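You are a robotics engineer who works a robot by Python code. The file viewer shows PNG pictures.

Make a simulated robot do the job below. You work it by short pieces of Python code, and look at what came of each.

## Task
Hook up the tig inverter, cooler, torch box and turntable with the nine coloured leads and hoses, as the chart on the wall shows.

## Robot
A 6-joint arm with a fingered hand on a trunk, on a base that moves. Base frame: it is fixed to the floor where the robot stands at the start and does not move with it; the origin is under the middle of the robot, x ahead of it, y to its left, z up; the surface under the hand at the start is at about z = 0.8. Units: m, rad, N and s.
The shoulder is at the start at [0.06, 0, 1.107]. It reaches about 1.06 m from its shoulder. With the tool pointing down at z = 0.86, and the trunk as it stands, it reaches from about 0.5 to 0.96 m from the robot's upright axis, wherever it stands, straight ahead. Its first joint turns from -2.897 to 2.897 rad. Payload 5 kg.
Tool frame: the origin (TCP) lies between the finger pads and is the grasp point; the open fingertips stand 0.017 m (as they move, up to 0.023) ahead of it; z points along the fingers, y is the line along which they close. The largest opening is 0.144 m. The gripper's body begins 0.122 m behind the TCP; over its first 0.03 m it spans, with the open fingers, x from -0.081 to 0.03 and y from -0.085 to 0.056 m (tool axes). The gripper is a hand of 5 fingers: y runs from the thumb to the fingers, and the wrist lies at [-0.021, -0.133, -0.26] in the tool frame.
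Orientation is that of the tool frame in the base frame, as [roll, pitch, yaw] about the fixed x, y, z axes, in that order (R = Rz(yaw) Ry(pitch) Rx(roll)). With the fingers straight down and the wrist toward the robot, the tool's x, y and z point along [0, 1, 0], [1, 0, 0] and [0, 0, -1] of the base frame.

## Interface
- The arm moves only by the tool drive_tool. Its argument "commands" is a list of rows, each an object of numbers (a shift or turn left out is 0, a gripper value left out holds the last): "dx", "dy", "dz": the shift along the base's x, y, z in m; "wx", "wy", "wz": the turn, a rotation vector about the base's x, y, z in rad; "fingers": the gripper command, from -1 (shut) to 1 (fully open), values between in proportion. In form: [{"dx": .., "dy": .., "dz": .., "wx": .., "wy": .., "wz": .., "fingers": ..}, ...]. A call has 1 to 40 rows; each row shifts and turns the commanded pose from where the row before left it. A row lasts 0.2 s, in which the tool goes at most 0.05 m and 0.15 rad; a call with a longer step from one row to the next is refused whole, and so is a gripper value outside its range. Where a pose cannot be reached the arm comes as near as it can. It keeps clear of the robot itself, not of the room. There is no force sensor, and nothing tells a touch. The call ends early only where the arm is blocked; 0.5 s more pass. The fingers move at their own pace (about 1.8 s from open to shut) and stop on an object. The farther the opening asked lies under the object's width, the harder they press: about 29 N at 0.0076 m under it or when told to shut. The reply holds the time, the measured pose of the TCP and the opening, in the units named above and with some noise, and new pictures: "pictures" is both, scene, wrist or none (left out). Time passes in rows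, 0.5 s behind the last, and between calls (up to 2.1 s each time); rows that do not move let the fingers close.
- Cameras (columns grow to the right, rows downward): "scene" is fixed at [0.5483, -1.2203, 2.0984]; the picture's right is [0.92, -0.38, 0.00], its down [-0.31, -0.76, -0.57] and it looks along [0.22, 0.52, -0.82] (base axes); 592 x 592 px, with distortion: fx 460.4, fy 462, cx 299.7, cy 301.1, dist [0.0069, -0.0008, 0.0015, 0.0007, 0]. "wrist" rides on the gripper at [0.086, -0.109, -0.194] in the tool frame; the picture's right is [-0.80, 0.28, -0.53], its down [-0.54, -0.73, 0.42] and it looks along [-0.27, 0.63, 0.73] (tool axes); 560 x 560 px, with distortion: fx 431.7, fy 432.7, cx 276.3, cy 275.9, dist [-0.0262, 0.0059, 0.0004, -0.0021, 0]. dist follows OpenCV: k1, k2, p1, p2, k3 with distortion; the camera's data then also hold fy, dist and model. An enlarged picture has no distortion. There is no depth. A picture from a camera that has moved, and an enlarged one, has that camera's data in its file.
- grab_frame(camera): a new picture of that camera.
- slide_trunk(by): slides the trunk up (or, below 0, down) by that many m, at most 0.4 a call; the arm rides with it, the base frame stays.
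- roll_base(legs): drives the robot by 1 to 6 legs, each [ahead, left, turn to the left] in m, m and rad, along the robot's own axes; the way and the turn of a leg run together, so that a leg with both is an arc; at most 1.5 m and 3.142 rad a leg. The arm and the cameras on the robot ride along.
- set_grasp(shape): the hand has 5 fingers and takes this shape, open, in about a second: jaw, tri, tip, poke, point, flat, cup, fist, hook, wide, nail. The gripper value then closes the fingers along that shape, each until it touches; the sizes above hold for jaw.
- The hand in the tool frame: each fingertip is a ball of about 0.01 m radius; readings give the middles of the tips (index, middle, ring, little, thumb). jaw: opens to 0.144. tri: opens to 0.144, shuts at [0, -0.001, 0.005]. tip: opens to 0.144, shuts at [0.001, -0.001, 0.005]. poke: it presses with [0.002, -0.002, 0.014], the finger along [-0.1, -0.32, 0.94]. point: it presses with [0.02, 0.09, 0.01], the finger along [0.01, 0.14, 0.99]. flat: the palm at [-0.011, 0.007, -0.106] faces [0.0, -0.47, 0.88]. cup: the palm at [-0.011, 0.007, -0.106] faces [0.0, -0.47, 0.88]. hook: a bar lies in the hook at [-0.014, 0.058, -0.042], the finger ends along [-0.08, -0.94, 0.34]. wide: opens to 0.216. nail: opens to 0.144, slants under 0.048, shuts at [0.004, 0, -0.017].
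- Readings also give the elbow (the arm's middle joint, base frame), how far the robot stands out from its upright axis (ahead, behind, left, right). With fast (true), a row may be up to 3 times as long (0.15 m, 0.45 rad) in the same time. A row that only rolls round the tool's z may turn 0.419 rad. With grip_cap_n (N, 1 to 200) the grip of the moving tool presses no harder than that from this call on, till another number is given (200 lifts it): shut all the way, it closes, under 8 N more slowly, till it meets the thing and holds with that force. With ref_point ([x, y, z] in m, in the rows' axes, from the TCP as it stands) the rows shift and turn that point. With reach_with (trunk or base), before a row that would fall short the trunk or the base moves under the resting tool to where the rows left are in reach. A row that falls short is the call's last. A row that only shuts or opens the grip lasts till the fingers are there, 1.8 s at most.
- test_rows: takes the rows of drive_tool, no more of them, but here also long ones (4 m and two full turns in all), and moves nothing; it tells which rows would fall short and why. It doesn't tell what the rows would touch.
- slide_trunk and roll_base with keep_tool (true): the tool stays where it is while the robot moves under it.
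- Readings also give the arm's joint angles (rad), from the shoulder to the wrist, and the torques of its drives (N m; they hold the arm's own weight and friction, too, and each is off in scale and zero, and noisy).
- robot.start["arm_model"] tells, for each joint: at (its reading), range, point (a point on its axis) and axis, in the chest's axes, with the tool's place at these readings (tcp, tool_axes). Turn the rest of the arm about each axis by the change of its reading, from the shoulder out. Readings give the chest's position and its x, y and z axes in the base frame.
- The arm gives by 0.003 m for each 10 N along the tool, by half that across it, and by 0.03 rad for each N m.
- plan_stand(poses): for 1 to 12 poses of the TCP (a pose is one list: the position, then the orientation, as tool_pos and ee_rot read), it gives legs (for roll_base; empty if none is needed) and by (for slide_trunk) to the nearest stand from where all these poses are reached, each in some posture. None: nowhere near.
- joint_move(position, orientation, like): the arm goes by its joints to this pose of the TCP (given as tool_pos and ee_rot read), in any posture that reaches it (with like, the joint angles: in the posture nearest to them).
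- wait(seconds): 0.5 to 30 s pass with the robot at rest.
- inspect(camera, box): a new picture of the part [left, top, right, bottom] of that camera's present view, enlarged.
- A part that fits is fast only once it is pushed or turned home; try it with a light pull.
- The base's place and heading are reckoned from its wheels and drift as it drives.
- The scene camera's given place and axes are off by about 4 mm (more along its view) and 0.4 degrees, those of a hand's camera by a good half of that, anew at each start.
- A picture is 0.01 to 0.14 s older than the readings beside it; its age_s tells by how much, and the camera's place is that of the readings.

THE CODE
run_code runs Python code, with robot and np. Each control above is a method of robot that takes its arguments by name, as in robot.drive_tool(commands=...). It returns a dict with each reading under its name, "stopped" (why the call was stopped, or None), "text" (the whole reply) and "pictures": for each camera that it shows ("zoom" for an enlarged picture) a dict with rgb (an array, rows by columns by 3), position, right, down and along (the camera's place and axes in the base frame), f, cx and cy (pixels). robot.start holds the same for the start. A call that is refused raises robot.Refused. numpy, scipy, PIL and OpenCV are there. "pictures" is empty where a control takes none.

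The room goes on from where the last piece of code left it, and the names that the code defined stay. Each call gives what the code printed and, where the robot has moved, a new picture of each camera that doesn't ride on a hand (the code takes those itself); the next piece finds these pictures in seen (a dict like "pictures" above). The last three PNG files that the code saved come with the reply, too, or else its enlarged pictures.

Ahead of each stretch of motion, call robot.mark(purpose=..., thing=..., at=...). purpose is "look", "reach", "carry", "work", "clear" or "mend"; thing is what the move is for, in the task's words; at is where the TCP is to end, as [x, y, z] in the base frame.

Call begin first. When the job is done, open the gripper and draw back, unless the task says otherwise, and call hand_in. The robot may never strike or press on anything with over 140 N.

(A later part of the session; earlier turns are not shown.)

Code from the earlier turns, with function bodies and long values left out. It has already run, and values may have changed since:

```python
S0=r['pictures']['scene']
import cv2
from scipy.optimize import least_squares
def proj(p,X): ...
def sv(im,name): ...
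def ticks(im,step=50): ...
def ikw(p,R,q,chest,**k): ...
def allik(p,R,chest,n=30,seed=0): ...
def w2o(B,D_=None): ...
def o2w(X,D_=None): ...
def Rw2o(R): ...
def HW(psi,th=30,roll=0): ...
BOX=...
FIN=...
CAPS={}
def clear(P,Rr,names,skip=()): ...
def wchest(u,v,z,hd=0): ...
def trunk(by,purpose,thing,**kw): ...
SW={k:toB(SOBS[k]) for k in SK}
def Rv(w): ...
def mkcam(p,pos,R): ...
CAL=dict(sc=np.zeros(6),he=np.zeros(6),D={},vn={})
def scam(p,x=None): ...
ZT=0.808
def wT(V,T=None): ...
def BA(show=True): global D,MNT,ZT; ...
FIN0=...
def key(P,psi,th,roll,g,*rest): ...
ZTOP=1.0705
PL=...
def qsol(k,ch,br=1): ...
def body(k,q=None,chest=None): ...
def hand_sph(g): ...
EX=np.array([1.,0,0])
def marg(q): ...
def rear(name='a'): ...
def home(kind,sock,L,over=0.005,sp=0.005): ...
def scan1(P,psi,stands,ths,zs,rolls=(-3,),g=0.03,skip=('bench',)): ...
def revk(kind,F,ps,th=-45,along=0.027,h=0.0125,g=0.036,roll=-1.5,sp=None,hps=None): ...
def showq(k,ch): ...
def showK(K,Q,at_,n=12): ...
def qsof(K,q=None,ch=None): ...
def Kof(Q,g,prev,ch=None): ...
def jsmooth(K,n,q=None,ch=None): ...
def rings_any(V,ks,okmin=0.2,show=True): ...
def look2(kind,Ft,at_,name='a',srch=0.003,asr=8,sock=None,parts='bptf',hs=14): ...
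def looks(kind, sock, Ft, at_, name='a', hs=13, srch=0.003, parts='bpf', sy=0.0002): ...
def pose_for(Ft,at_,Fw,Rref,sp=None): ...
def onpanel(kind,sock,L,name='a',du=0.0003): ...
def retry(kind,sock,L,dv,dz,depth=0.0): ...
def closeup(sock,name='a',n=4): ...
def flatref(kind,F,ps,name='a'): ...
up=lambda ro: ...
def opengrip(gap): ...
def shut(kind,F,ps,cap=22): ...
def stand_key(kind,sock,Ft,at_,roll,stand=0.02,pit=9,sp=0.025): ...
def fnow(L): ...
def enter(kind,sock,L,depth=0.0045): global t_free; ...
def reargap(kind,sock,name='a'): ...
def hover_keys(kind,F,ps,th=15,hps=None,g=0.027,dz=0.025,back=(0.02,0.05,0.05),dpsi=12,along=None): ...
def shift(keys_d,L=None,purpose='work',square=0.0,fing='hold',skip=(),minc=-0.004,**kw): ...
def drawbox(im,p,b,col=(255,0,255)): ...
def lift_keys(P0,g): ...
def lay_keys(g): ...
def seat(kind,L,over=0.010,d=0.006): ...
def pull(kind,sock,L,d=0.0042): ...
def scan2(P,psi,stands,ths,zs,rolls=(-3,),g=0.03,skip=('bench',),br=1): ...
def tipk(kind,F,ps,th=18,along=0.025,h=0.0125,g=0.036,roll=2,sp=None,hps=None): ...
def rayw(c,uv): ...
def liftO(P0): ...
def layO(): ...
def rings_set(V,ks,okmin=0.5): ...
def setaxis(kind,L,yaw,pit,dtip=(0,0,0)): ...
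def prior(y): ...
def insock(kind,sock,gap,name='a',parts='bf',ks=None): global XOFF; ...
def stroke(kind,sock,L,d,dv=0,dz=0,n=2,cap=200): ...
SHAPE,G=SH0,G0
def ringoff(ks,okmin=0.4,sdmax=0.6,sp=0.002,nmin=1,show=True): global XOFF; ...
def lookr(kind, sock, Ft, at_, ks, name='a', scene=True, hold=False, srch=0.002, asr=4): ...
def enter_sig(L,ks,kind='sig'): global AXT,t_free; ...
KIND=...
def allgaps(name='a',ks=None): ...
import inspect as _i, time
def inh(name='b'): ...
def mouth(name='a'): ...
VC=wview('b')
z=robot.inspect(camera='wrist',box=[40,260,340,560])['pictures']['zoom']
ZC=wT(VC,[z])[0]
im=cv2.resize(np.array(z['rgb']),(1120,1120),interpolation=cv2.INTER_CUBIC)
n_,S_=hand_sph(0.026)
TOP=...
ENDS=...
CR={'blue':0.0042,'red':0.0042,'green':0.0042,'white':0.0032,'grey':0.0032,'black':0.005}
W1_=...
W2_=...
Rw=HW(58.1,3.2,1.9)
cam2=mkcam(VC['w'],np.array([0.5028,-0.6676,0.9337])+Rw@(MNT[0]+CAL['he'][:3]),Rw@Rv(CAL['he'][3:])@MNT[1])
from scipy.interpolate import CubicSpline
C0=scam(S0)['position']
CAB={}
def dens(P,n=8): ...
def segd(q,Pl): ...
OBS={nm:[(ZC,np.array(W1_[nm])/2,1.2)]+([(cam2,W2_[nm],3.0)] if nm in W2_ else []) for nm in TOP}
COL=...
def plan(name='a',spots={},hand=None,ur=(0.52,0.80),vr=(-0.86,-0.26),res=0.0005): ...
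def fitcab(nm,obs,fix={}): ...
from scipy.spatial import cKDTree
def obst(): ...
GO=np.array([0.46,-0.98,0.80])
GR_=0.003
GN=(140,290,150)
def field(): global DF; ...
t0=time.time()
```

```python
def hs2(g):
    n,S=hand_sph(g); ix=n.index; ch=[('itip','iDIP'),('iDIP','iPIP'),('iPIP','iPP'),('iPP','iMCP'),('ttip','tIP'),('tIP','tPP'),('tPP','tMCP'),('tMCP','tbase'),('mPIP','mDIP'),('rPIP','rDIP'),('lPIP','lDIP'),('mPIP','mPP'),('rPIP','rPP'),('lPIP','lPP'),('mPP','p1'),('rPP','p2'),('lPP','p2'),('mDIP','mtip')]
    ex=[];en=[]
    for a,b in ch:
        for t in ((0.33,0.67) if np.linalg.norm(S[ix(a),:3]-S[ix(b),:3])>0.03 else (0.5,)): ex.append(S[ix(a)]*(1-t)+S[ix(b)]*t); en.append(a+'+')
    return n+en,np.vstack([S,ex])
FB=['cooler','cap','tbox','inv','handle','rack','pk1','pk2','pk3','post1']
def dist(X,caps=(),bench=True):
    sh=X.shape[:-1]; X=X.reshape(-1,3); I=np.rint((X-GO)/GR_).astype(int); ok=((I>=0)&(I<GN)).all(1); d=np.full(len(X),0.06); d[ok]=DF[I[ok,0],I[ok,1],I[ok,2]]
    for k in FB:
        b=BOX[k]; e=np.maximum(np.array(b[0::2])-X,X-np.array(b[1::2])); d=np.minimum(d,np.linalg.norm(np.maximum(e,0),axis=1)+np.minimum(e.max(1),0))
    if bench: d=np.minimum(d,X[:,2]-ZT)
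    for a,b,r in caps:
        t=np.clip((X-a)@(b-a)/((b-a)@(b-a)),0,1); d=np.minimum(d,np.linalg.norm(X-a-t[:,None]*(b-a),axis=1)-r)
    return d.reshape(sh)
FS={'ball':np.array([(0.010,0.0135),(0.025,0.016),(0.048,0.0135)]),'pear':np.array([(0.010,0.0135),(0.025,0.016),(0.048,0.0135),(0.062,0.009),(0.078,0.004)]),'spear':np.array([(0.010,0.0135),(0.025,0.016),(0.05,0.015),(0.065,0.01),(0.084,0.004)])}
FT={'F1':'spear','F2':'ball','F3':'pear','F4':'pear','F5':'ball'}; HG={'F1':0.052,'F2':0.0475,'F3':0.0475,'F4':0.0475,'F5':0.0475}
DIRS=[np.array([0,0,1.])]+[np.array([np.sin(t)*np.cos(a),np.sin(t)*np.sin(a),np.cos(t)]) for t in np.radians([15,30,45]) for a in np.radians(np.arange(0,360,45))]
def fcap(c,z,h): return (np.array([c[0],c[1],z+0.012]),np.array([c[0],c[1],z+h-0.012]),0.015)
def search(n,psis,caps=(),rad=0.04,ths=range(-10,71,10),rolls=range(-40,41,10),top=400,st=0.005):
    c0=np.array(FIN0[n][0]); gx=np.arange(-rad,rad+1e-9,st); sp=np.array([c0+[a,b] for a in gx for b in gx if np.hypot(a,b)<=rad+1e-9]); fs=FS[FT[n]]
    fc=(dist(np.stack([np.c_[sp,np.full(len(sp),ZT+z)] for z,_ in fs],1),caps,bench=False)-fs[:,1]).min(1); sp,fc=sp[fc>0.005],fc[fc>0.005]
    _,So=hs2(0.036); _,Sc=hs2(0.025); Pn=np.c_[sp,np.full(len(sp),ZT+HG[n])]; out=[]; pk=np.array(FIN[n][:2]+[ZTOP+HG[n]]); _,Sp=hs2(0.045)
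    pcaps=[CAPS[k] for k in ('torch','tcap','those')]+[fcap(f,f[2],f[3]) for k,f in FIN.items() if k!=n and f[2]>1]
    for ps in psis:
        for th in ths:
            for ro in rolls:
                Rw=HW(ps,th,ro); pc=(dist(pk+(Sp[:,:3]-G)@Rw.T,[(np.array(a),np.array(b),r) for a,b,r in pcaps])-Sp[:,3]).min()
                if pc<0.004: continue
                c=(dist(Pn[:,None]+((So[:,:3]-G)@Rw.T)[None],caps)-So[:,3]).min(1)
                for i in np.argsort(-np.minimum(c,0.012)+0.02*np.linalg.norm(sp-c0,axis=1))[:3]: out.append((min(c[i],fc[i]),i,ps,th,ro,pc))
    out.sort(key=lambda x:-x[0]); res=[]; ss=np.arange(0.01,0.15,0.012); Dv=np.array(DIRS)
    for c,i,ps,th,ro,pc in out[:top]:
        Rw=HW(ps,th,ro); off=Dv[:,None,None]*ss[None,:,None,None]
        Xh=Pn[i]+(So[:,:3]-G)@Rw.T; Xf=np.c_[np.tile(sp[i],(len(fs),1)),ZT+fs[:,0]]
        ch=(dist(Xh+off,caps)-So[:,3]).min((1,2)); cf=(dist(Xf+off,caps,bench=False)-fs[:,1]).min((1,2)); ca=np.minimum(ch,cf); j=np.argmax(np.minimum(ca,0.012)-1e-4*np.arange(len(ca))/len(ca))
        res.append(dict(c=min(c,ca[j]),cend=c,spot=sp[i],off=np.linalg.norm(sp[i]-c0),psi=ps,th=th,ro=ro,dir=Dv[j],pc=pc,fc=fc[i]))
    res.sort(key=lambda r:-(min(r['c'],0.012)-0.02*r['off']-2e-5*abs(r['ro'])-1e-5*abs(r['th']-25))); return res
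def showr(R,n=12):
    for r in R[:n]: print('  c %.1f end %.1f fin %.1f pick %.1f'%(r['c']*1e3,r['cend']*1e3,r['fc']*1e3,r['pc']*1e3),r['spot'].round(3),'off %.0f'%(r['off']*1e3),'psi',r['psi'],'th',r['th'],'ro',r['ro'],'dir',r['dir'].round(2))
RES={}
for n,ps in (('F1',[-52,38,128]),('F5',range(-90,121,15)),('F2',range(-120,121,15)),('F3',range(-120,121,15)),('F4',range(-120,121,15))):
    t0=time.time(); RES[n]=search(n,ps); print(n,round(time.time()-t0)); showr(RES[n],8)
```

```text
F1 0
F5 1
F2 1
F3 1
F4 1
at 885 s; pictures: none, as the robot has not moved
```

```python
DF[DF>=0.0599]=0.09
def dist(X,caps=(),bench=True):
    sh=X.shape[:-1]; X=X.reshape(-1,3); I=np.rint((X-GO)/GR_).astype(int); ok=((I>=0)&(I<GN)).all(1); d=np.full(len(X),0.09); d[ok]=DF[I[ok,0],I[ok,1],I[ok,2]]
    for k in FB:
        b=BOX[k]; e=np.maximum(np.array(b[0::2])-X,X-np.array(b[1::2])); d=np.minimum(d,np.linalg.norm(np.maximum(e,0),axis=1)+np.minimum(e.max(1),0))
    if bench: d=np.minimum(d,X[:,2]-ZT)
    for a,b,r in caps:
        t=np.clip((X-a)@(b-a)/((b-a)@(b-a)),0,1); d=np.minimum(d,np.linalg.norm(X-a-t[:,None]*(b-a),axis=1)-r)
    return d.reshape(sh)
for n,ps in (('F1',[-52,38,128]),('F5',range(-90,121,15)),('F2',range(-120,121,15)),('F3',range(-120,121,15)),('F4',range(-120,121,15))):
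    t0=time.time(); RES[n]=search(n,ps); print(n,round(time.time()-t0)); showr(RES[n],10)
```

```text
F1 14
  c 12.4 end 12.4 fin 23.4 pick 25.2 [ 0.712 -0.356] off 18 psi -52 th 10 ro 20 dir [0. 0. 1.]
  c 12.2 end 12.2 fin 21.9 pick 25.2 [ 0.706 -0.356] off 21 psi -52 th 10 ro 20 dir [0. 0. 1.]
  c 12.9 end 12.9 fin 29.2 pick 25.2 [ 0.712 -0.361] off 22 psi -52 th 10 ro 20 dir [0. 0. 1.]
  c 12.0 end 12.0 fin 26.7 pick 25.1 [ 0.742 -0.361] off 28 psi -52 th 20 ro 20 dir [0. 0. 1.]
  c 12.1 end 12.1 fin 25.3 pick 25.1 [ 0.736 -0.366] off 29 psi -52 th 20 ro 20 dir [0. 0. 1.]
  c 12.6 end 12.6 fin 25.0 pick 25.4 [ 0.722 -0.356] off 15 psi -52 th 10 ro 30 dir [0. 0. 1.]
  c 13.2 end 13.2 fin 25.9 pick 25.4 [ 0.726 -0.356] off 16 psi -52 th 10 ro 30 dir [0. 0. 1.]
  c 12.5 end 12.5 fin 24.5 pick 25.4 [ 0.716 -0.356] off 16 psi -52 th 10 ro 30 dir [0. 0. 1.]
  c 12.9 end 12.9 fin 22.1 pick 25.1 [ 0.732 -0.371] off 32 psi -52 th 20 ro 20 dir [0. 0. 1.]
  c 14.3 end 14.3 fin 19.2 pick 20.9 [ 0.722 -0.351] off 10 psi -52 th 0 ro 40 dir [0. 0. 1.]
F5 17
  c 13.4 end 13.4 fin 15.9 pick 18.8 [ 0.608 -0.317] off 29 psi 120 th 20 ro 0 dir [0. 0. 1.]
  c 12.5 end 12.5 fin 17.5 pick 13.0 [ 0.618 -0.312] off 30 psi 105 th 20 ro 0 dir [0. 0. 1.]
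  c 15.1 end 15.1 fin 19.3 pick 13.0 [ 0.613 -0.312] off 32 psi 105 th 20 ro 0 dir [0. 0. 1.]
  c 14.2 end 14.4 fin 15.9 pick 10.3 [ 0.608 -0.317] off 29 psi 105 th 10 ro 0 dir [0. 0. 1.]
  c 13.1 end 13.1 fin 16.6 pick 10.3 [ 0.623 -0.312] off 30 psi 105 th 10 ro 0 dir [0. 0. 1.]
  c 13.1 end 13.1 fin 19.0 pick 5.7 [ 0.598 -0.317] off 35 psi 90 th 20 ro 0 dir [0. 0. 1.]
  c 14.5 end 14.5 fin 17.5 pick 10.3 [ 0.618 -0.312] off 30 psi 105 th 10 ro 0 dir [0. 0. 1.]
  c 12.4 end 12.4 fin 22.4 pick 5.7 [ 0.603 -0.312] off 36 psi 90 th 20 ro 0 dir [0. 0. 1.]
  c 12.4 end 12.4 fin 22.4 pick 7.6 [ 0.603 -0.312] off 36 psi 90 th 30 ro 0 dir [0. 0. 1.]
  c 12.8 end 12.8 fin 22.1 pick 5.7 [ 0.613 -0.307] off 36 psi 90 th 20 ro 0 dir [0. 0. 1.]
F2 27
  c 8.4 end 8.8 fin 10.0 pick 32.5 [ 0.718 -0.463] off 16 psi 120 th 0 ro -10 dir [-0.18 -0.18  0.97]
  c 8.3 end 8.3 fin 17.2 pick 32.7 [ 0.718 -0.473] off 16 psi 120 th -10 ro -10 dir [0. 0. 1.]
  c 8.0 end 8.0 fin 20.8 pick 32.7 [ 0.723 -0.473] off 11 psi 120 th -10 ro -10 dir [-0.26  0.    0.97]
  c 7.9 end 7.9 fin 22.5 pick 27.2 [ 0.728 -0.473] off 7 psi 120 th -10 ro -20 dir [-0.18  0.18  0.97]
  c 7.8 end 8.2 fin 8.7 pick 27.1 [ 0.723 -0.458] off 14 psi 120 th 0 ro -20 dir [-0.   -0.26  0.97]
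  c 7.6 end 7.6 fin 17.7 pick 27.2 [ 0.728 -0.468] off 5 psi 120 th -10 ro -20 dir [0. 0. 1.]
  c 7.6 end 7.6 fin 20.8 pick 27.2 [ 0.723 -0.473] off 11 psi 120 th -10 ro -20 dir [0.   0.26 0.97]
  c 7.4 end 7.4 fin 12.5 pick 32.7 [ 0.718 -0.468] off 15 psi 120 th -10 ro -10 dir [-0.   -0.26  0.97]
  c 7.0 end 7.0 fin 10.5 pick 27.1 [ 0.728 -0.458] off 11 psi 120 th 0 ro -20 dir [-0.18 -0.18  0.97]
  c 6.4 end 7.7 fin 8.9 pick 32.5 [ 0.713 -0.468] off 20 psi 120 th 0 ro -10 dir [0. 0. 1.]
F3 19
  c 1.4 end 1.4 fin 11.1 pick 18.9 [ 0.713 -0.541] off 28 psi -105 th -10 ro 30 dir [-0.5   0.    0.87]
  c 1.3 end 1.3 fin 6.2 pick 14.2 [ 0.703 -0.536] off 39 psi -105 th -10 ro 20 dir [-0.26  0.    0.97]
  c 1.1 end 1.1 fin 10.7 pick 21.1 [ 0.718 -0.541] off 25 psi -120 th -10 ro 30 dir [-0.5   0.    0.87]
  c 0.6 end 0.6 fin 5.3 pick 13.4 [ 0.713 -0.536] off 32 psi -90 th 0 ro 20 dir [-0.26  0.    0.97]
  c 0.4 end 0.4 fin 10.3 pick 18.2 [ 0.723 -0.541] off 22 psi -90 th 0 ro 30 dir [-0.5   0.    0.87]
  c 0.4 end 0.4 fin 5.6 pick 14.0 [ 0.708 -0.536] off 35 psi -105 th 0 ro 20 dir [-0.26  0.    0.97]
  c -0.5 end -0.2 fin 11.6 pick 14.3 [ 0.738 -0.551] off 11 psi -75 th 20 ro 20 dir [0.   0.26 0.97]
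  c -0.1 end -0.1 fin 9.8 pick 14.0 [ 0.703 -0.541] off 36 psi -105 th 0 ro 20 dir [-0.26  0.    0.97]
  c -0.1 end -0.1 fin 11.3 pick 21.1 [ 0.713 -0.546] off 25 psi -120 th -10 ro 30 dir [-0.5   0.    0.87]
  c -0.4 end -0.4 fin 13.6 pick 18.8 [ 0.718 -0.546] off 21 psi -105 th 0 ro 30 dir [-0.5   0.    0.87]
F4 30
  c 9.1 end 10.4 fin 14.6 pick 17.1 [ 0.67 -0.71] off 36 psi 75 th 10 ro -40 dir [-0.5   0.    0.87]
  c 8.1 end 8.7 fin 15.8 pick 17.1 [ 0.675 -0.71 ] off 32 psi 75 th 10 ro -40 dir [-0.5   0.    0.87]
  c 7.2 end 7.2 fin 19.2 pick 16.6 [ 0.665 -0.705] off 38 psi 60 th 10 ro -20 dir [-0.5   0.    0.87]
  c 7.3 end 7.3 fin 14.6 pick 18.1 [ 0.67 -0.71] off 36 psi 75 th 10 ro -30 dir [-0.5   0.    0.87]
  c 6.5 end 6.5 fin 20.4 pick 17.1 [ 0.67  -0.705] off 34 psi 75 th 10 ro -40 dir [-0.5   0.    0.87]
  c 6.0 end 6.0 fin 14.6 pick 16.6 [ 0.67 -0.71] off 36 psi 60 th 10 ro -20 dir [-0.26  0.    0.97]
  c 5.4 end 5.4 fin 23.4 pick 18.4 [ 0.67 -0.7 ] off 32 psi 45 th 10 ro 0 dir [-0.18 -0.18  0.97]
  c 5.5 end 5.5 fin 23.4 pick 18.9 [ 0.67 -0.7 ] off 32 psi 45 th 20 ro -10 dir [-0.18 -0.18  0.97]
  c 5.5 end 5.5 fin 22.1 pick 21.2 [ 0.68  -0.705] off 25 psi 45 th 20 ro -20 dir [-0.18 -0.18  0.97]
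  c 5.9 end 5.9 fin 15.8 pick 20.7 [ 0.675 -0.71 ] off 32 psi 60 th 10 ro -30 dir [-0.5   0.    0.87]
at 885 s; pictures: none, as the robot has not moved
```

```python
for n,pss in (('F1',[-52,-37,23,38,53,113,128]),('F5',range(-30,91,15)),('F2',range(-90,121,15)),('F3',range(-105,136,15)),('F4',range(-60,91,15))):
    print(n)
    for ps in pss:
        R=search(n,[ps],top=60); showr(R,1)
```

```text
F1
  c 12.4 end 12.4 fin 23.4 pick 25.2 [ 0.712 -0.356] off 18 psi -52 th 10 ro 20 dir [0. 0. 1.]
  c 12.0 end 12.6 fin 26.4 pick 30.3 [ 0.722 -0.371] off 30 psi -37 th 20 ro 20 dir [0.   0.26 0.97]
  c 4.9 end 4.9 fin 33.1 pick 34.0 [ 0.696 -0.371] off 39 psi 23 th 60 ro -10 dir [-0.71  0.    0.71]
  c 1.5 end 1.5 fin 27.5 pick 25.7 [ 0.696 -0.366] off 35 psi 38 th 40 ro -30 dir [-0.71  0.    0.71]
  c 4.4 end 4.4 fin 34.2 pick 21.6 [ 0.702 -0.371] off 36 psi 53 th 10 ro -40 dir [0.   0.26 0.97]
  c 8.9 end 8.9 fin 11.6 pick 15.8 [ 0.702 -0.346] off 21 psi 113 th -10 ro -10 dir [-0.26  0.    0.97]
  c 9.7 end 9.7 fin 22.5 pick 18.6 [ 0.692 -0.361] off 36 psi 128 th -10 ro 10 dir [-0.18  0.18  0.97]
F5
  c 10.8 end 10.8 fin 13.1 pick 6.2 [ 0.593 -0.327] off 34 psi -30 th -10 ro 10 dir [0. 0. 1.]
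  c 12.0 end 12.0 fin 12.0 pick 4.2 [ 0.623 -0.382] off 40 psi -15 th 0 ro 30 dir [0.26 0.   0.97]
  c 9.9 end 9.9 fin 9.9 pick 7.3 [ 0.628 -0.377] off 35 psi 0 th 10 ro 30 dir [-0.   -0.5   0.87]
  c 12.0 end 12.0 fin 12.0 pick 6.1 [ 0.623 -0.382] off 40 psi 15 th 30 ro 30 dir [0.26 0.   0.97]
  c 11.8 end 11.8 fin 12.0 pick 7.7 [ 0.623 -0.382] off 40 psi 30 th 40 ro 20 dir [0.26 0.   0.97]
  c 13.3 end 13.3 fin 21.2 pick 7.0 [ 0.593 -0.317] off 39 psi 45 th 10 ro -20 dir [0. 0. 1.]
  c 12.0 end 12.0 fin 24.0 pick 10.6 [ 0.608 -0.307] off 38 psi 60 th 0 ro -20 dir [0. 0. 1.]
  c 12.0 end 12.0 fin 12.0 pick 12.9 [ 0.623 -0.382] off 40 psi 75 th -10 ro 0 dir [-0.35 -0.35  0.87]
  c 13.1 end 13.1 fin 19.0 pick 5.7 [ 0.598 -0.317] off 35 psi 90 th 20 ro 0 dir [0. 0. 1.]
F2
  c 0.3 end 0.9 fin 5.3 pick 26.3 [ 0.748 -0.493] off 29 psi -90 th -10 ro 20 dir [-0.26  0.    0.97]
  c -2.9 end -2.9 fin 16.3 pick 26.3 [ 0.748 -0.483] off 21 psi -75 th -10 ro 20 dir [-0.18 -0.18  0.97]
  c -3.6 end -3.6 fin 21.0 pick 26.3 [ 0.738 -0.478] off 11 psi -60 th -10 ro 20 dir [-0.35 -0.35  0.87]
  c -1.1 end -1.1 fin 16.3 pick 21.2 [ 0.753 -0.453] off 25 psi -45 th -10 ro 30 dir [-0.35 -0.35  0.87]
  c -1.2 end -1.2 fin 15.3 pick 15.2 [ 0.728 -0.463] off 7 psi -30 th -10 ro 20 dir [-0.26  0.    0.97]
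  c -2.7 end -2.7 fin 11.9 pick 20.0 [ 0.758 -0.468] off 25 psi -15 th 20 ro 10 dir [-0.   -0.26  0.97]
  c -1.6 end -1.6 fin 21.3 pick 21.1 [ 0.748 -0.463] off 16 psi 0 th 20 ro 10 dir [-0.35 -0.35  0.87]
  c -1.5 end -1.5 fin 22.4 pick 9.9 [ 0.738 -0.463] off 7 psi 15 th 20 ro 10 dir [0. 0. 1.]
  c -0.9 end -0.9 fin 21.7 pick 15.9 [ 0.748 -0.468] off 15 psi 30 th 10 ro 0 dir [-0.5   0.    0.87]
  c -1.1 end 1.2 fin 24.9 pick 12.2 [ 0.738 -0.468] off 5 psi 45 th 10 ro 0 dir [-0.26  0.    0.97]
  c -0.4 end -0.4 fin 24.9 pick 6.3 [ 0.738 -0.468] off 5 psi 60 th 20 ro -10 dir [0.   0.26 0.97]
  c 1.3 end 1.3 fin 16.2 pick 26.1 [ 0.723 -0.483] off 18 psi 75 th 0 ro -10 dir [-0.26  0.    0.97]
  c 2.2 end 2.2 fin 13.2 pick 29.7 [ 0.708 -0.483] off 29 psi 90 th 0 ro -10 dir [-0.18 -0.18  0.97]
  c 5.8 end 6.4 fin 11.2 pick 31.7 [ 0.698 -0.483] off 38 psi 105 th -10 ro 10 dir [-0.26  0.    0.97]
  c 8.4 end 8.8 fin 10.0 pick 32.5 [ 0.718 -0.463] off 16 psi 120 th 0 ro -10 dir [-0.18 -0.18  0.97]
F3
  c 1.4 end 1.4 fin 11.1 pick 18.9 [ 0.713 -0.541] off 28 psi -105 th -10 ro 30 dir [-0.5   0.    0.87]
  c 0.6 end 0.6 fin 5.3 pick 13.4 [ 0.713 -0.536] off 32 psi -90 th 0 ro 20 dir [-0.26  0.    0.97]
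  c -0.5 end -0.2 fin 11.6 pick 14.3 [ 0.738 -0.551] off 11 psi -75 th 20 ro 20 dir [0.   0.26 0.97]
  c -3.8 end -3.8 fin 10.3 pick 17.2 [ 0.743 -0.546] off 18 psi -60 th 20 ro 20 dir [-0.5   0.    0.87]
  c -8.0 end -8.0 fin 11.6 pick 19.4 [ 0.738 -0.551] off 11 psi -45 th 30 ro 10 dir [-0.18  0.18  0.97]
  c -6.1 end -3.6 fin 6.0 pick 25.7 [ 0.713 -0.551] off 22 psi -30 th 30 ro 20 dir [-0.5   0.    0.87]
  c -5.7 end -5.3 fin 8.7 pick 26.2 [ 0.738 -0.541] off 21 psi -15 th 40 ro -10 dir [-0.18  0.18  0.97]
  c -5.9 end -5.3 fin 5.3 pick 32.2 [ 0.713 -0.536] off 32 psi 0 th 20 ro -10 dir [0.18 0.18 0.97]
  c -7.8 end -7.8 fin 5.3 pick 25.0 [ 0.713 -0.536] off 32 psi 15 th 30 ro -10 dir [0.   0.26 0.97]
  c -5.7 end -5.1 fin 10.0 pick 21.4 [ 0.708 -0.546] off 29 psi 30 th 30 ro -30 dir [-0.35  0.35  0.87]
  c -4.2 end -4.2 fin 9.8 pick 21.7 [ 0.703 -0.541] off 36 psi 45 th 10 ro -30 dir [-0.5   0.    0.87]
  c -2.3 end -1.3 fin 6.2 pick 20.9 [ 0.703 -0.536] off 39 psi 60 th 0 ro -30 dir [-0.18  0.18  0.97]
  c -0.4 end -0.4 fin 6.2 pick 18.5 [ 0.703 -0.536] off 39 psi 75 th -10 ro -30 dir [-0.5   0.    0.87]
  c -2.2 end -2.2 fin 5.3 pick 17.3 [ 0.713 -0.536] off 32 psi 90 th -10 ro -40 dir [-0.5   0.    0.87]
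  c -8.2 end -8.2 fin 5.3 pick 17.3 [ 0.713 -0.536] off 32 psi 105 th -10 ro -40 dir [-0.5   0.    0.87]
  c -8.9 end -8.9 fin 6.0 pick 13.0 [ 0.713 -0.551] off 22 psi 120 th -10 ro -10 dir [-0.18  0.18  0.97]
  c -8.4 end -8.4 fin 7.2 pick 17.8 [ 0.703 -0.546] off 34 psi 135 th 0 ro -10 dir [-0.18 -0.18  0.97]
F4
  c -1.5 end -1.1 fin 26.8 pick 17.4 [ 0.69 -0.7 ] off 14 psi -60 th 0 ro 20 dir [-0.18 -0.18  0.97]
  c -1.8 end -1.3 fin 22.1 pick 18.5 [ 0.665 -0.7  ] off 36 psi -45 th 10 ro 0 dir [ 0.18 -0.18  0.97]
  c -0.8 end 3.3 fin 30.3 pick 26.1 [ 0.68  -0.695] off 21 psi -30 th 10 ro 10 dir [-0.26  0.    0.97]
  c -2.7 end 1.7 fin 27.4 pick 31.3 [ 0.695 -0.69 ] off 5 psi -15 th 20 ro 10 dir [-0.5   0.    0.87]
  c -3.2 end -3.2 fin 29.3 pick 31.0 [ 0.67  -0.695] off 30 psi 0 th 40 ro 10 dir [-0.71  0.    0.71]
  c -1.4 end -1.4 fin 22.8 pick 31.1 [ 0.665 -0.69 ] off 35 psi 15 th 30 ro 10 dir [-0.35 -0.35  0.87]
  c 2.3 end 2.3 fin 25.0 pick 25.8 [ 0.68 -0.7 ] off 22 psi 30 th 30 ro -10 dir [-0.18 -0.18  0.97]
  c 5.4 end 5.4 fin 23.4 pick 18.4 [ 0.67 -0.7 ] off 32 psi 45 th 10 ro 0 dir [-0.18 -0.18  0.97]
  c 7.2 end 7.2 fin 19.2 pick 16.6 [ 0.665 -0.705] off 38 psi 60 th 10 ro -20 dir [-0.5   0.    0.87]
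  c 9.1 end 10.4 fin 14.6 pick 17.1 [ 0.67 -0.71] off 36 psi 75 th 10 ro -40 dir [-0.5   0.    0.87]
  c 5.7 end 5.7 fin 20.4 pick 17.1 [ 0.67  -0.705] off 34 psi 90 th 10 ro -40 dir [-0.71  0.    0.71]
at 885 s; pictures: none, as the robot has not moved
```

```python
from scipy.optimize import minimize
def mktree():
    global TREE,TR_,TN_
    P=[dens(CAB[nm],3) for nm in CAB]; TR_=np.concatenate([np.full(len(p),CR[nm]) for p,nm in zip(P,CAB)]); TN_=np.concatenate([[nm]*len(p) for p,nm in zip(P,CAB)]); TREE=cKDTree(np.vstack(P))
mktree()
def dsoft(X): d,i=TREE.query(X); return d-TR_[i],TN_[i]
PLC=[(SW[s]-[0.002,0,0],SW[s]-[PL[KIND[s]]['Lb']+0.003,0,0],PL[KIND[s]]['rb']) for s in SW if SW[s][1]>-0.9]
LO=np.array([BOX[k][0::2] for k in FB]); HI=np.array([BOX[k][1::2] for k in FB]); MG=np.array([0.012 if k[:2] in('pk','ra') else 0 for k in FB])
def drigid(X,caps=()):
    e=np.maximum(LO[None]-X[:,None],X[:,None]-HI[None]); d=(np.linalg.norm(np.maximum(e,0),axis=2)+np.minimum(e.max(2),0)-MG).min(1)
    C=PLC+list(caps); A=np.array([c[0] for c in C]); B=np.array([c[1] for c in C])-A; r=np.array([c[2] for c in C]); Y=X[:,None]-A; t=np.clip((Y*B).sum(2)/(B*B).sum(1),0,1)
    return np.minimum(d,(np.linalg.norm(Y-t[...,None]*B,axis=2)-r).min(1))
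NH,SO=hs2(0.032); _,SP=hs2(0.044); SS=np.r_[0,np.arange(0.008,0.15,0.012)]
def evalp(n,x,caps=(),full=False):
    sp=x[:2]; ps,th,ro,hg=x[2:6]; d1=np.r_[x[6:8],1.]; d1/=np.linalg.norm(d1); fs=FS[FT[n]]; Rw=HW(ps,th,ro); off=SS[:,None,None]*d1
    Xh=(np.r_[sp,ZT+hg]+(SO[:,:3]-G)@Rw.T+off); Xf=np.c_[np.tile(sp,(len(fs),1)),ZT+fs[:,0]]+off
    ds,nm=dsoft(Xh.reshape(-1,3)); hs_=ds.reshape(len(SS),-1)-SO[:,3]; hr=drigid(Xh.reshape(-1,3),caps).reshape(len(SS),-1)-SO[:,3]; hb=(Xh[0,:,2]-ZT-SO[:,3]).min()
    ff=np.minimum(dsoft(Xf.reshape(-1,3))[0],drigid(Xf.reshape(-1,3),caps)).reshape(len(SS),-1)-fs[:,1]
    # the hand must not touch its own finial with anything but the two tips
    Y=Xh[0][:,None]-Xf[0][None]; own=(np.linalg.norm(Y,axis=2)-fs[:,1]).min(1)-SO[:,3]; own=min(o for o,a in zip(own,NH) if a.rstrip('+') not in('itip','ttip','iDIP','tIP'))
    Xp=np.array(FIN[n][:2]+[ZTOP+hg])+(SP[:,:3]-G)@Rw.T; pc=(drigid(Xp,[tuple(np.array(v) if i<2 else v for i,v in enumerate(CAPS[k])) for k in ('torch','tcap','those')]+[fcap(f,f[2],f[3]) for k,f in FIN.items() if k in OTH])-SP[:,3]).min()
    offd=np.linalg.norm(sp-FIN0[n][0])
    if full:
        i=np.unravel_index(hs_.argmin(),hs_.shape); j=np.unravel_index(hr.argmin(),hr.shape)
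        return 'spot %s off %.0f psi %.0f th %.0f ro %.0f hg %.1f dir %s | soft %.1f (%s-%s@%d) rigid %.1f (%s@%d) fin end %.1f path %.1f own %.1f pick %.1f'%(sp.round(4),offd*1e3,ps,th,ro,hg*1e3,d1.round(2),hs_.min()*1e3,NH[i[1]],nm.reshape(len(SS),-1)[i],i[0],hr.min()*1e3,NH[j[1]],j[0],ff[0].min()*1e3,ff.min()*1e3,own*1e3,pc*1e3)
    sm=lambda d,m,w=0.003: np.log1p(np.exp(np.clip((m-d)/w,-30,30))).max()
    return sm(hs_,0.002)+0.15*np.log1p(np.exp(np.clip((0.002-hs_.min(0))/0.003,-30,30))).sum()+1.5*sm(hr,0.006,0.002)+1.5*sm(ff[0],0.009,0.002)+sm(ff,0.005,0.002)+sm(np.array(own),0.004,0.002)+sm(np.array(pc),0.008,0.002)+sm(np.array(hb),0.01)+2*sm(np.array(-offd),-0.034,0.002)+((hg-HG[n])/0.006)**2*0.5+0.1*(ro/40)**2+0.1*((th-20)/40)**2+0.2*(x[6]**2+x[7]**2)
SC=np.array([0.008,0.008,12,12,12,0.003,0.2,0.2])
def opt(n,x0,caps=(),fixpsi=False):
    x0=np.array(x0,float); sc=SC*([1,1,0 if fixpsi else 1,1,1,1,1,1]); f=lambda y: evalp(n,x0+y*sc,caps); y=np.zeros(8)
    for it in range(2): r=minimize(f,y,method='Nelder-Mead',options=dict(initial_simplex=np.vstack([y,y+np.eye(8)*(1 if it==0 else 0.5)]),maxfev=500,xatol=0.02,fatol=0.002)); y=r.x
    x=x0+y*sc; print(n,'cost %.2f'%r.fun,evalp(n,x,caps,True)); return x
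OTH=('F2','F3','F4'); SOL={}
t0=time.time()
OTH=('F2','F4')
for i,x0 in enumerate(([0.713,-0.541,-105,-10,30,0.0475,-0.5,0],[0.738,-0.551,-75,20,20,0.0475,0,0.27],[0.703,-0.538,75,-10,-30,0.0475,-0.5,0],[0.713,-0.54,0,25,-10,0.05,0,0.1],[0.715,-0.545,-25,35,10,0.05,-0.4,0.1],[0.708,-0.546,35,25,-30,0.05,-0.4,0.3])): SOL['F3',i]=opt('F3',x0)
print(time.time()-t0)
```

```text
F3 cost 2.07 spot [ 0.7125 -0.5437] off 27 psi -103 th -6 ro 29 hg 49.8 dir [-0.32  0.08  0.94] | soft 2.8 (tPP-grey@0) rigid 16.3 (tPP+@0) fin end 12.7 path 8.5 own 20.0 pick 20.0
F3 cost 4.17 spot [ 0.7397 -0.55  ] off 13 psi -70 th 23 ro 18 hg 53.5 dir [-0.57  0.13  0.81] | soft 2.0 (lPP+-white@0) rigid 4.4 (ttip@0) fin end 12.2 path 10.3 own 27.5 pick 17.8
F3 cost 2.75 spot [ 0.7106 -0.5431] off 29 psi 88 th -19 ro -38 hg 51.0 dir [-0.28  0.07  0.96] | soft 1.5 (tMCP+-white@0) rigid 10.7 (mPIP@1) fin end 12.3 path 8.5 own 15.1 pick 22.3
F3 cost 6.35 spot [ 0.7167 -0.545 ] off 23 psi -14 th 32 ro 2 hg 51.7 dir [-0.23  0.06  0.97] | soft -8.5 (ttip-blue@1) rigid 12.7 (ttip@0) fin end 13.2 path 9.5 own 29.0 pick 34.1
F3 cost 6.21 spot [ 0.7118 -0.5434] off 28 psi -31 th 19 ro 14 hg 53.9 dir [-0.04 -0.    1.  ] | soft -7.9 (itip+-red@0) rigid 10.1 (ttip@0) fin end 12.6 path 9.8 own 27.7 pick 28.2
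F3 cost 6.03 spot [ 0.7083 -0.5425] off 31 psi 32 th 24 ro -33 hg 51.0 dir [-0.21  0.05  0.98] | soft -5.2 (mPIP-grey@0) rigid 18.8 (itip@0) fin end 11.9 path 8.6 own 22.9 pick 24.0
34.98207497596741
at 885 s; pictures: none, as the robot has not moved
```

```python
c3=[fcap([0.7115,-0.5435],ZT,0.084)]
OTH=('F3','F4')
for i,x0 in enumerate(([0.718,-0.465,120,0,-10,0.0475,-0.2,-0.1],[0.723,-0.48,80,0,-15,0.0475,-0.26,0],[0.738,-0.468,40,10,0,0.0475,-0.2,0],[0.74,-0.465,-30,0,20,0.0475,-0.2,0],[0.74,-0.485,-95,-10,25,0.0475,-0.26,0])): SOL['F2',i]=opt('F2',x0); print('      with F3 placed:',evalp('F2',SOL['F2',i],c3,True).split('|')[1])
OTH=('F3',)
for i,x0 in enumerate(([0.672,-0.71,75,10,-35,0.0475,-0.5,0],[0.675,-0.70,40,15,-5,0.0475,-0.2,-0.2],[0.685,-0.695,-30,10,10,0.0475,-0.26,0],[0.685,-0.70,-100,-10,30,0.0475,-0.3,-0.1])): SOL['F4',i]=opt('F4',x0,c3)
OTH=('F5',)
for i,x0 in enumerate(([0.715,-0.358,-52,10,20,0.052,0,0],[0.70,-0.368,38,50,-20,0.052,-0.6,0],[0.70,-0.355,128,-10,0,0.052,-0.2,0.1])): SOL['F1',i]=opt('F1',x0,fixpsi=True)
OTH=(); c1=[fcap([0.715,-0.358],ZT,0.09)]
for i,x0 in enumerate(([0.60,-0.322,-40,10,10,0.0475,0,0],[0.60,-0.32,40,15,-10,0.0475,0,0],[0.63,-0.375,20,25,20,0.0475,0,0])): SOL['F5',i]=opt('F5',x0,c1)
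```

```text
F2 cost 0.22 spot [ 0.727  -0.4672] off 6 psi 126 th -11 ro -20 hg 47.8 dir [-0.05 -0.01  1.  ] | soft 11.7 (ttip+-blue@0) rigid 14.1 (mPIP@0) fin end 17.8 path 15.2 own 30.0 pick 27.5
      with F3 placed:  soft 11.7 (ttip+-blue@0) rigid 14.1 (mPIP@0) fin end 17.8 path 15.2 own 30.0 pick 27.5
F2 cost 1.24 spot [ 0.7082 -0.4796] off 27 psi 108 th 2 ro -26 hg 49.6 dir [-0.27 -0.04  0.96] | soft 4.1 (tPP+-white@0) rigid 10.5 (lPIP@1) fin end 15.4 path 11.2 own 31.8 pick 26.4
      with F3 placed:  soft 4.1 (tPP+-white@0) rigid 10.5 (lPIP@1) fin end 15.4 path 11.2 own 31.8 pick 26.4
F2 cost 4.39 spot [ 0.7393 -0.4621] off 9 psi 23 th 9 ro 4 hg 51.4 dir [-0.5  -0.22  0.84] | soft -2.2 (tMCP+-white@0) rigid 5.6 (iPP@0) fin end 21.0 path 14.7 own 33.1 pick 13.7
      with F3 placed:  soft -2.2 (tMCP+-white@0) rigid 3.2 (rPIP@0) fin end 21.0 path 14.7 own 33.1 pick 13.7
F2 cost 1.78 spot [ 0.7387 -0.4588] off 11 psi -29 th -4 ro 24 hg 53.8 dir [-0.   -0.05  1.  ] | soft 2.7 (iDIP+-blue@0) rigid 10.3 (tbase@0) fin end 18.2 path 16.8 own 34.5 pick 19.4
      with F3 placed:  soft 2.7 (iDIP+-blue@0) rigid 1.1 (iPIP@0) fin end 18.2 path 16.8 own 34.5 pick 19.4
F2 cost 2.47 spot [ 0.7447 -0.483 ] off 19 psi -77 th -16 ro 25 hg 51.8 dir [-0.    0.12  0.99] | soft 0.6 (iDIP-blue@0) rigid 7.8 (ttip@0) fin end 15.3 path 14.6 own 33.0 pick 28.4
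      with F3 placed:  soft 0.6 (iDIP-blue@0) rigid 7.8 (ttip@0) fin end 15.3 path 14.6 own 33.0 pick 28.4
F4 cost 0.29 spot [ 0.6767 -0.7003] off 25 psi 45 th 16 ro -10 hg 48.4 dir [-0.39 -0.12  0.91] | soft 9.3 (lPIP-grey@0) rigid 32.8 (itip+@0) fin end 25.4 path 15.7 own 19.2 pick 19.4
F4 cost 0.28 spot [ 0.6768 -0.7011] off 26 psi 46 th 16 ro -11 hg 48.2 dir [-0.29 -0.17  0.94] | soft 9.3 (iPIP+-white@0) rigid 32.7 (itip+@0) fin end 24.6 path 14.7 own 18.9 pick 19.3
F4 cost 4.70 spot [ 0.682 -0.688] off 18 psi -36 th 7 ro 13 hg 50.4 dir [-0.42 -0.05  0.91] | soft -4.1 (ttip-white@6) rigid 16.2 (cam@0) fin end 24.5 path 3.5 own 22.5 pick 25.0
F4 cost 0.43 spot [ 0.6787 -0.7025] off 25 psi -109 th -37 ro 20 hg 47.6 dir [-0.53 -0.09  0.84] | soft 12.8 (ttip-white@5) rigid 31.9 (ttip+@0) fin end 23.6 path 14.1 own 23.3 pick 15.5
F1 cost 0.04 spot [ 0.7141 -0.3611] off 21 psi -52 th 13 ro 20 hg 52.1 dir [ 0. -0.  1.] | soft 19.3 (rPIP-blue@0) rigid 18.1 (cam@0) fin end 28.8 path 27.5 own 19.4 pick 25.5
F1 cost 1.72 spot [ 0.7038 -0.3631] off 28 psi 38 th 46 ro -33 hg 53.7 dir [-0.52  0.11  0.85] | soft 2.2 (tIP+-blue@0) rigid 14.4 (cam@2) fin end 28.1 path 14.7 own 28.6 pick 26.3
F1 cost 0.20 spot [ 0.7133 -0.363 ] off 23 psi 128 th -25 ro -2 hg 52.5 dir [-0.  0.  1.] | soft 13.0 (iDIP-blue@0) rigid 16.0 (lPIP+@0) fin end 30.6 path 29.2 own 12.0 pick 21.0
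F5 cost 0.24 spot [ 0.6124 -0.316 ] off 28 psi -70 th -4 ro 7 hg 47.2 dir [-0.08  0.11  0.99] | soft 18.0 (ttip-blue@0) rigid 22.1 (wrist@0) fin end 14.8 path 14.0 own 29.6 pick 32.8
F5 cost 1.02 spot [ 0.6014 -0.3206] off 30 psi -3 th 41 ro 11 hg 50.8 dir [-0.14  0.1   0.98] | soft 4.5 (itip-blue@0) rigid 13.7 (cam@0) fin end 14.3 path 14.3 own 31.5 pick 34.0
F5 cost 1.75 spot [ 0.6411 -0.3688] off 33 psi -68 th 9 ro 7 hg 47.7 dir [ 0.16 -0.25  0.95] | soft 13.5 (itip-blue@0) rigid 20.3 (cam@0) fin end 9.7 path 9.7 own 30.1 pick 33.6
at 885 s; pictures: none, as the robot has not moved
```

```python
def iks(n,x,stands,z=0.984):
    for (u,v) in stands:
        ch=wchest(u,v,z)
        for nm,P_ in (('pick',FIN[n][:2]+[ZTOP+x[5]]),('place',[x[0],x[1],ZT+x[5]])):
            k=np.array(key(P_,x[2],x[3],x[4],0.03)); S=allik(w2o(k[:3]),Rw2o(HW(*k[3:6])),ch,n=12); out=[]
            for q,s in S:
                if abs(q[0])>2.2 or marg(q)<-0.05 or q[4]<0: continue
                c=clear(*body(k,q,ch),skip=['bench',n]); out.append('%s '%q.round(2)+', '.join('%s %.3f(%s)'%(a,*b) for a,b in sorted(c.items(),key=lambda x:x[1][0])[:3] if b[0]<0.03 and b[1] in('fore','upper','wrist','cam')))
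            print('  ',n,'psi %.0f'%x[2],(u,v),nm,' | '.join(out))
ST=[(0.005,-0.353),(0.045,-0.6)]
for kx in (('F1',0),('F1',2),('F5',0),('F2',0),('F3',2),('F3',0),('F4',0)): iks(kx[0],SOL[kx],ST)
```

```text
F1 psi -52 (0.005, -0.353) pick 
   F1 psi -52 (0.005, -0.353) place [-0.12  0.62  1.33 -0.81  1.64  2.31] cooler 0.018(cam)
   F1 psi -52 (0.045, -0.6) pick 
   F1 psi -52 (0.045, -0.6) place [-0.51  0.75  1.12 -0.82  1.88  2.53] cooler 0.018(cam)
   F1 psi 128 (0.005, -0.353) pick [ 0.12  0.44  1.02 -0.04  1.08 -1.29] 
   F1 psi 128 (0.005, -0.353) place [ 0.05  0.27  1.96  0.77  0.24 -1.67] 
   F1 psi 128 (0.045, -0.6) pick [-0.31  0.38  1.11 -0.41  1.01 -0.72] 
   F1 psi 128 (0.045, -0.6) place [-0.47  0.3   1.91 -1.01  0.31  0.41] 
   F5 psi -70 (0.005, -0.353) pick 
   F5 psi -70 (0.005, -0.353) place [-0.12  0.65  1.29 -0.79  2.12  2.17] 
   F5 psi -70 (0.045, -0.6) pick 
   F5 psi -70 (0.045, -0.6) place [-0.5   0.78  1.09 -0.66  2.22  2.47] 
   F2 psi 126 (0.005, -0.353) pick 
   F2 psi 126 (0.005, -0.353) place [ 0.43  0.42  1.87  1.31  0.82 -2.5 ] 
   F2 psi 126 (0.045, -0.6) pick [ 0.41  0.37  1.26  0.61  1.1  -1.7 ] 
   F2 psi 126 (0.045, -0.6) place [-0.08  0.23  2.15  2.09  0.44 -2.76] 
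   F3 psi 88 (0.005, -0.353) pick [ 0.67  0.58  1.12  1.14  0.44 -1.7 ] 
   F3 psi 88 (0.005, -0.353) place [0.29 0.34 2.25 2.91 0.92 2.63] 
   F3 psi 88 (0.045, -0.6) pick 
   F3 psi 88 (0.045, -0.6) place [-0.36  0.28  2.35 -2.62  1.12  2.2 ] 
   F3 psi -103 (0.005, -0.353) pick 
   F3 psi -103 (0.005, -0.353) place [ 0.29  0.7   1.17 -0.44  1.69  2.5 ] 
   F3 psi -103 (0.045, -0.6) pick 
   F3 psi -103 (0.045, -0.6) place [-0.1   0.5   1.48 -0.31  1.5   2.94] 
   F4 psi 45 (0.005, -0.353) pick 
   F4 psi 45 (0.005, -0.353) place [ 0.6   0.38  1.86  1.11  0.12 -0.87] 
   F4 psi 45 (0.045, -0.6) pick [ 0.47  0.44  1.09 -0.25  0.88  0.17] 
   F4 psi 45 (0.045, -0.6) place [ 0.12  0.08  2.28 -1.78  0.32  2.25]
at 885 s; pictures: none, as the robot has not moved
```

```python
print({k:v for k,v in robot.start.items() if k not in('pictures','text','arm_model')}); print(robot.start['text'][-900:]); print([j['range'] for j in robot.start['arm_model']['joints']] if 'joints' in robot.start['arm_model'] else robot.start['arm_model'].keys())
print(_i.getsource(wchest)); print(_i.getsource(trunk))
for z in (1.05,1.15):
    print('trunk',z)
    for kx in (('F1',0),('F5',0),('F2',3),('F2',4),('F3',0),('F4',3)): iks(kx[0],SOL[kx],[(0.05,-0.55)],z)
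```

```text
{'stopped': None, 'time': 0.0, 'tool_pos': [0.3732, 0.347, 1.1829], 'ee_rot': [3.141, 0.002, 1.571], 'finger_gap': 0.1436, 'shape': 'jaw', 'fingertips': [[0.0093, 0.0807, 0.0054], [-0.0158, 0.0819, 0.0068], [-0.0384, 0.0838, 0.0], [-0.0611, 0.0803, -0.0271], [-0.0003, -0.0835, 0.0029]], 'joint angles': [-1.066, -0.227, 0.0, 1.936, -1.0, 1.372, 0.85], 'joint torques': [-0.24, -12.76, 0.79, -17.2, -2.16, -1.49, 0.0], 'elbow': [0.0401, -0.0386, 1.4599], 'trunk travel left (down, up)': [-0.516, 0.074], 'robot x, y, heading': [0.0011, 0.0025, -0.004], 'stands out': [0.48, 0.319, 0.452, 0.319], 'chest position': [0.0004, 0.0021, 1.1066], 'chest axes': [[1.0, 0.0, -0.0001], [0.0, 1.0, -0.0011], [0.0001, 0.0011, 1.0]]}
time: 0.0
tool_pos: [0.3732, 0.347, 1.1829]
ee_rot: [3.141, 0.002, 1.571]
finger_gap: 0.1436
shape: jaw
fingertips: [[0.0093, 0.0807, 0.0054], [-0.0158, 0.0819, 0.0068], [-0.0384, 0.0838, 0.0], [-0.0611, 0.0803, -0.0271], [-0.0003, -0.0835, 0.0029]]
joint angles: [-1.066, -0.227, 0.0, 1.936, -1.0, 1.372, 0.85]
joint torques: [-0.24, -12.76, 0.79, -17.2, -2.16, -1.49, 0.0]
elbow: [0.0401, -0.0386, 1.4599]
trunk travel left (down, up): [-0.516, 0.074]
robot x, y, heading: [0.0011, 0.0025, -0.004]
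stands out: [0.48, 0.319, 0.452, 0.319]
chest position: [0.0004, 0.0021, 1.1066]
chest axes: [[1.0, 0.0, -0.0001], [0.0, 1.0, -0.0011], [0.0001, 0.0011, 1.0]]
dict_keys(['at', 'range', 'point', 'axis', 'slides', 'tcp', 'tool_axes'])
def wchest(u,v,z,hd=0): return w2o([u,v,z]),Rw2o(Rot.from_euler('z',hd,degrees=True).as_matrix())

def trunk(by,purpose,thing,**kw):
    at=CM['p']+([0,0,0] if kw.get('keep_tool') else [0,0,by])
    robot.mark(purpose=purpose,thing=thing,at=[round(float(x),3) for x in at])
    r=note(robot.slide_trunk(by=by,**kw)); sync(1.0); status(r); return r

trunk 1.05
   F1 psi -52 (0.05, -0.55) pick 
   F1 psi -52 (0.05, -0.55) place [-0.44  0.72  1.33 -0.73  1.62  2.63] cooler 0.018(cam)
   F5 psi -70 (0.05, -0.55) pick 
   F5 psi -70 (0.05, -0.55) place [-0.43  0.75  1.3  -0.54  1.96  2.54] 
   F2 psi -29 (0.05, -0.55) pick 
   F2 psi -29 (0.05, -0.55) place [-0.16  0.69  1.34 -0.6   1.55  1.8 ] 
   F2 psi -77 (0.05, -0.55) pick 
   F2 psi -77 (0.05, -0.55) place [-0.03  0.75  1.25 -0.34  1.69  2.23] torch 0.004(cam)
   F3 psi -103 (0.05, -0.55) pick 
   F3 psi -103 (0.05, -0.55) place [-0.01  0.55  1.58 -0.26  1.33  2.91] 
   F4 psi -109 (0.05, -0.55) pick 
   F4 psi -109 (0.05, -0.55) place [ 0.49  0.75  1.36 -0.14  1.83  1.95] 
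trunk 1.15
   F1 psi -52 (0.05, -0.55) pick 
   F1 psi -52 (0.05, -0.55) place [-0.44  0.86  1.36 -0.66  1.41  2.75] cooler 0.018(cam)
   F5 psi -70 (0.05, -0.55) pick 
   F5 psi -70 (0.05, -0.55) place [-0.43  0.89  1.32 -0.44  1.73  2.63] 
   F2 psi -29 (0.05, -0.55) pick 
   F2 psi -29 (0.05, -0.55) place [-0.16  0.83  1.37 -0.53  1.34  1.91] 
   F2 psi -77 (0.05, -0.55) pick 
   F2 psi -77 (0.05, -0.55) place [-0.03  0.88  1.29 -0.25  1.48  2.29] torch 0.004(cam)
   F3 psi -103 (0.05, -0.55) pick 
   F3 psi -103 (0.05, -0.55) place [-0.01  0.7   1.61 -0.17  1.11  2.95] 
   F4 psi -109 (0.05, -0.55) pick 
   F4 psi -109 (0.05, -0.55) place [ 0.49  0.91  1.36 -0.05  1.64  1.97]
at 885 s; pictures: none, as the robot has not moved
```

```python
print(robot.start['arm_model']['range'])
for kx in (('F1',0),('F2',3),('F2',4),('F3',0),('F4',3)):
    n=kx[0]; x=SOL[kx]; k=np.array(key(FIN[n][:2]+[ZTOP+x[5]],x[2],x[3],x[4],0.03)); W=k[:3]+HW(*k[3:6])@[-0.021,-0.133,-0.26]; print(n,'wrist',W.round(3),'dist',np.linalg.norm(W-[0.11,-0.55,1.15]).round(3))
k=np.array([0.7704,-0.8598,0.926,0.6,16.3,7.1,0.02]); W=k[:3]+HW(*k[3:6])@[-0.021,-0.133,-0.26]; print(W,np.linalg.norm(W-[0.065,-0.353,0.984]))
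```

```text
[[-2.86234, 2.86234], [-1.46608, 2.05949], [0.0, 0.0], [0.03491, 2.56563], [-2.86234, 2.86234], [-2.86234, 2.86234], [-3.00197, 3.00197]]
F1 wrist [ 0.799 -0.325  1.406] dist 0.769
F2 wrist [ 0.83  -0.716  1.421] dist 0.787
F2 wrist [ 0.849 -0.775  1.414] dist 0.817
F3 wrist [ 0.811 -0.825  1.417] dist 0.799
F4 wrist [ 0.824 -1.075  1.374] dist 0.914
[ 0.6762 -0.7589  1.1842] 0.760549509664933
at 885 s; pictures: none, as the robot has not moved
```

```python
def armq(n,x,ch,seeds=None):
    out=[]
    for j,P_ in enumerate((FIN[n][:2]+[ZTOP+x[5]+0.015],[x[0],x[1],ZT+x[5]])):
        k=np.array(key(P_,x[2],x[3],x[4],0.03)); W=k[:3]+HW(*k[3:6])@[-0.021,-0.133,-0.26]; dW=np.linalg.norm(W-o2w(ch[0])-[0.06,0,0])
        q=None
        if dW<0.775:
            if seeds is not None and seeds[j] is not None: q,e,_=ikw(w2o(k[:3]),Rw2o(HW(*k[3:6])),seeds[j],ch,it=15,lim=False)
            else: q=qsol(k,ch)
        out.append((q,dW))
    return out
def opt2(n,x0,ch,caps=(),fixpsi=False):
    x0=np.array(x0,float); sc=SC*([1,1,0 if fixpsi else 1,1,1,1,1,1]); seeds=[a[0] for a in armq(n,x0,ch)]; sp_=lambda d,w: np.log1p(np.exp(np.clip(d/w,-30,30)))
    def f(y):
        x=x0+y*sc; c=evalp(n,x,caps)
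        for j,(q,dW) in enumerate(armq(n,x,ch,seeds)):
            c+=sp_(dW-0.752,0.005)
            if q is not None:
                if seeds[j] is None: seeds[j]=q
                c+=sp_(0.12-marg(q),0.03)+sp_(0.45-q[4],0.07)
        return c
    y=np.zeros(8)
    for it in range(2): r=minimize(f,y,method='Nelder-Mead',options=dict(initial_simplex=np.vstack([y,y+np.eye(8)*(1 if it==0 else 0.5)]),maxfev=400,xatol=0.03,fatol=0.004)); y=r.x
    x=x0+y*sc; print(n,'cost %.2f'%r.fun,evalp(n,x,caps,True)); print('      ',[(None if q is None else q.round(2).tolist(),round(d,3)) for q,d in armq(n,x,ch,seeds)]); return x
chA=wchest(0.005,-0.353,1.17); chB=wchest(0.055,-0.61,1.17)
t0=time.time()
OTH=('F5',); SOL['F1','A']=opt2('F1',[0.72,-0.358,-52,12,30,0.052,0,0],chA,fixpsi=True)
OTH=(); c1=[fcap(SOL['F1','A'][:2],ZT,0.09)]
SOL['F5','A']=opt2('F5',[0.60,-0.32,5,40,10,0.049,0,0],chA,c1); SOL['F5','A2']=opt2('F5',[0.60,-0.32,-30,40,25,0.049,0,0],chA,c1)
OTH=('F2','F4'); SOL['F3','B']=opt2('F3',[0.7125,-0.5437,-97,-4,30,0.05,-0.33,0.08],chB,c1)
OTH=('F3','F4'); SOL['F2','B']=opt2('F2',[0.7387,-0.4588,-29,0,26,0.053,0,0],chB,c1); SOL['F2','B2']=opt2('F2',[0.7447,-0.483,-77,-10,30,0.052,0,0.1],chB,c1); SOL['F2','B3']=opt2('F2',[0.727,-0.467,126,-11,-20,0.048,0,0],chB,c1)
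OTH=('F3',); SOL['F4','B']=opt2('F4',[0.6767,-0.70,45,16,-10,0.048,-0.35,-0.15],chB,c3)
print(time.time()-t0)
```

```text
F1 cost 0.12 spot [ 0.7259 -0.364 ] off 23 psi -52 th 12 ro 33 hg 52.2 dir [-0.02  0.03  1.  ] | soft 14.6 (rPIP-blue@0) rigid 23.7 (ttip@0) fin end 30.2 path 29.5 own 17.2 pick 24.2
       [([0.02, 0.77, 0.84, -0.74, 1.79, 2.04], np.float64(0.73)), ([-0.06, 0.76, 1.59, -0.5, 0.9, 2.62], np.float64(0.592))]
F5 cost 1.03 spot [ 0.6015 -0.3205] off 30 psi -3 th 41 ro 11 hg 50.5 dir [-0.07  0.07  1.  ] | soft 4.2 (itip-blue@0) rigid 13.7 (cam@0) fin end 14.4 path 14.1 own 31.4 pick 33.6
       [([-0.09, 0.64, 1.25, -1.07, 1.03, 2.15], np.float64(0.667)), ([-0.38, 0.59, 2.27, -1.89, 0.83, -2.62], np.float64(0.396))]
F5 cost 0.81 spot [ 0.6064 -0.3173] off 30 psi -23 th 46 ro 35 hg 48.8 dir [-0.02  0.    1.  ] | soft 6.8 (itip-blue@0) rigid 14.4 (wrist@0) fin end 15.6 path 14.4 own 30.4 pick 18.5
       [([-0.06, 0.63, 1.25, -0.84, 1.01, 2.55], np.float64(0.667)), ([-0.34, 0.58, 2.28, -1.85, 0.63, -2.03], np.float64(0.394))]
F3 cost 6.73 spot [ 0.7174 -0.5427] off 24 psi -93 th -8 ro 31 hg 51.9 dir [-0.4   0.03  0.92] | soft 0.3 (iDIP-red@0) rigid 10.9 (ttip@0) fin end 11.4 path 8.7 own 22.0 pick 22.0
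       [([0.32, 1.11, 0.2, -0.94, 2.54, 1.82], np.float64(0.768)), ([-0.1, 0.72, 1.64, -0.12, 1.02, 2.85], np.float64(0.58))]
F2 cost 1.60 spot [ 0.7417 -0.461 ] off 11 psi -8 th 11 ro 17 hg 53.8 dir [-0.07 -0.11  0.99] | soft 4.4 (iDIP-blue@0) rigid 9.4 (ttip@0) fin end 21.6 path 20.4 own 34.5 pick 19.2
       [([0.08, 0.62, 1.07, -0.85, 1.59, 1.32], np.float64(0.698)), ([-0.36, 0.79, 1.54, -0.79, 1.08, 2.21], np.float64(0.604))]
F2 cost 2.42 spot [ 0.7497 -0.4569] off 20 psi -29 th 3 ro 24 hg 52.2 dir [ 0.04 -0.14  0.99] | soft 1.7 (lPIP-white@0) rigid 7.8 (ttip@0) fin end 19.3 path 14.4 own 33.2 pick 25.0
       [([0.13, 0.81, 0.74, -0.9, 2.01, 1.29], np.float64(0.742)), ([-0.29, 0.86, 1.39, -0.56, 1.23, 2.17], np.float64(0.639))]
F2 cost 0.28 spot [ 0.7299 -0.4686] off 3 psi 128 th -15 ro -22 hg 48.1 dir [-0.02 -0.01  1.  ] | soft 10.3 (ttip+-blue@0) rigid 14.8 (lPIP+@1) fin end 20.7 path 18.4 own 30.3 pick 26.8
       [([0.4, 0.39, 1.67, 1.11, 0.85, -2.24], np.float64(0.574)), ([-0.1, 0.68, 2.15, 2.49, 0.91, 2.77], np.float64(0.434))]
F4 cost 1.02 spot [ 0.6742 -0.7035] off 29 psi 44 th 9 ro -6 hg 48.4 dir [-0.31 -0.1   0.94] | soft 6.1 (itip+-black@0) rigid 32.6 (iDIP@0) fin end 21.8 path 14.5 own 17.0 pick 19.5
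       [([0.41, 0.49, 1.4, -0.45, 0.59, 0.49], np.float64(0.638)), ([0.05, 0.53, 2.23, -2.36, 0.57, 2.79], np.float64(0.41))]
59.795305252075195
at 885 s; pictures: none, as the robot has not moved
```

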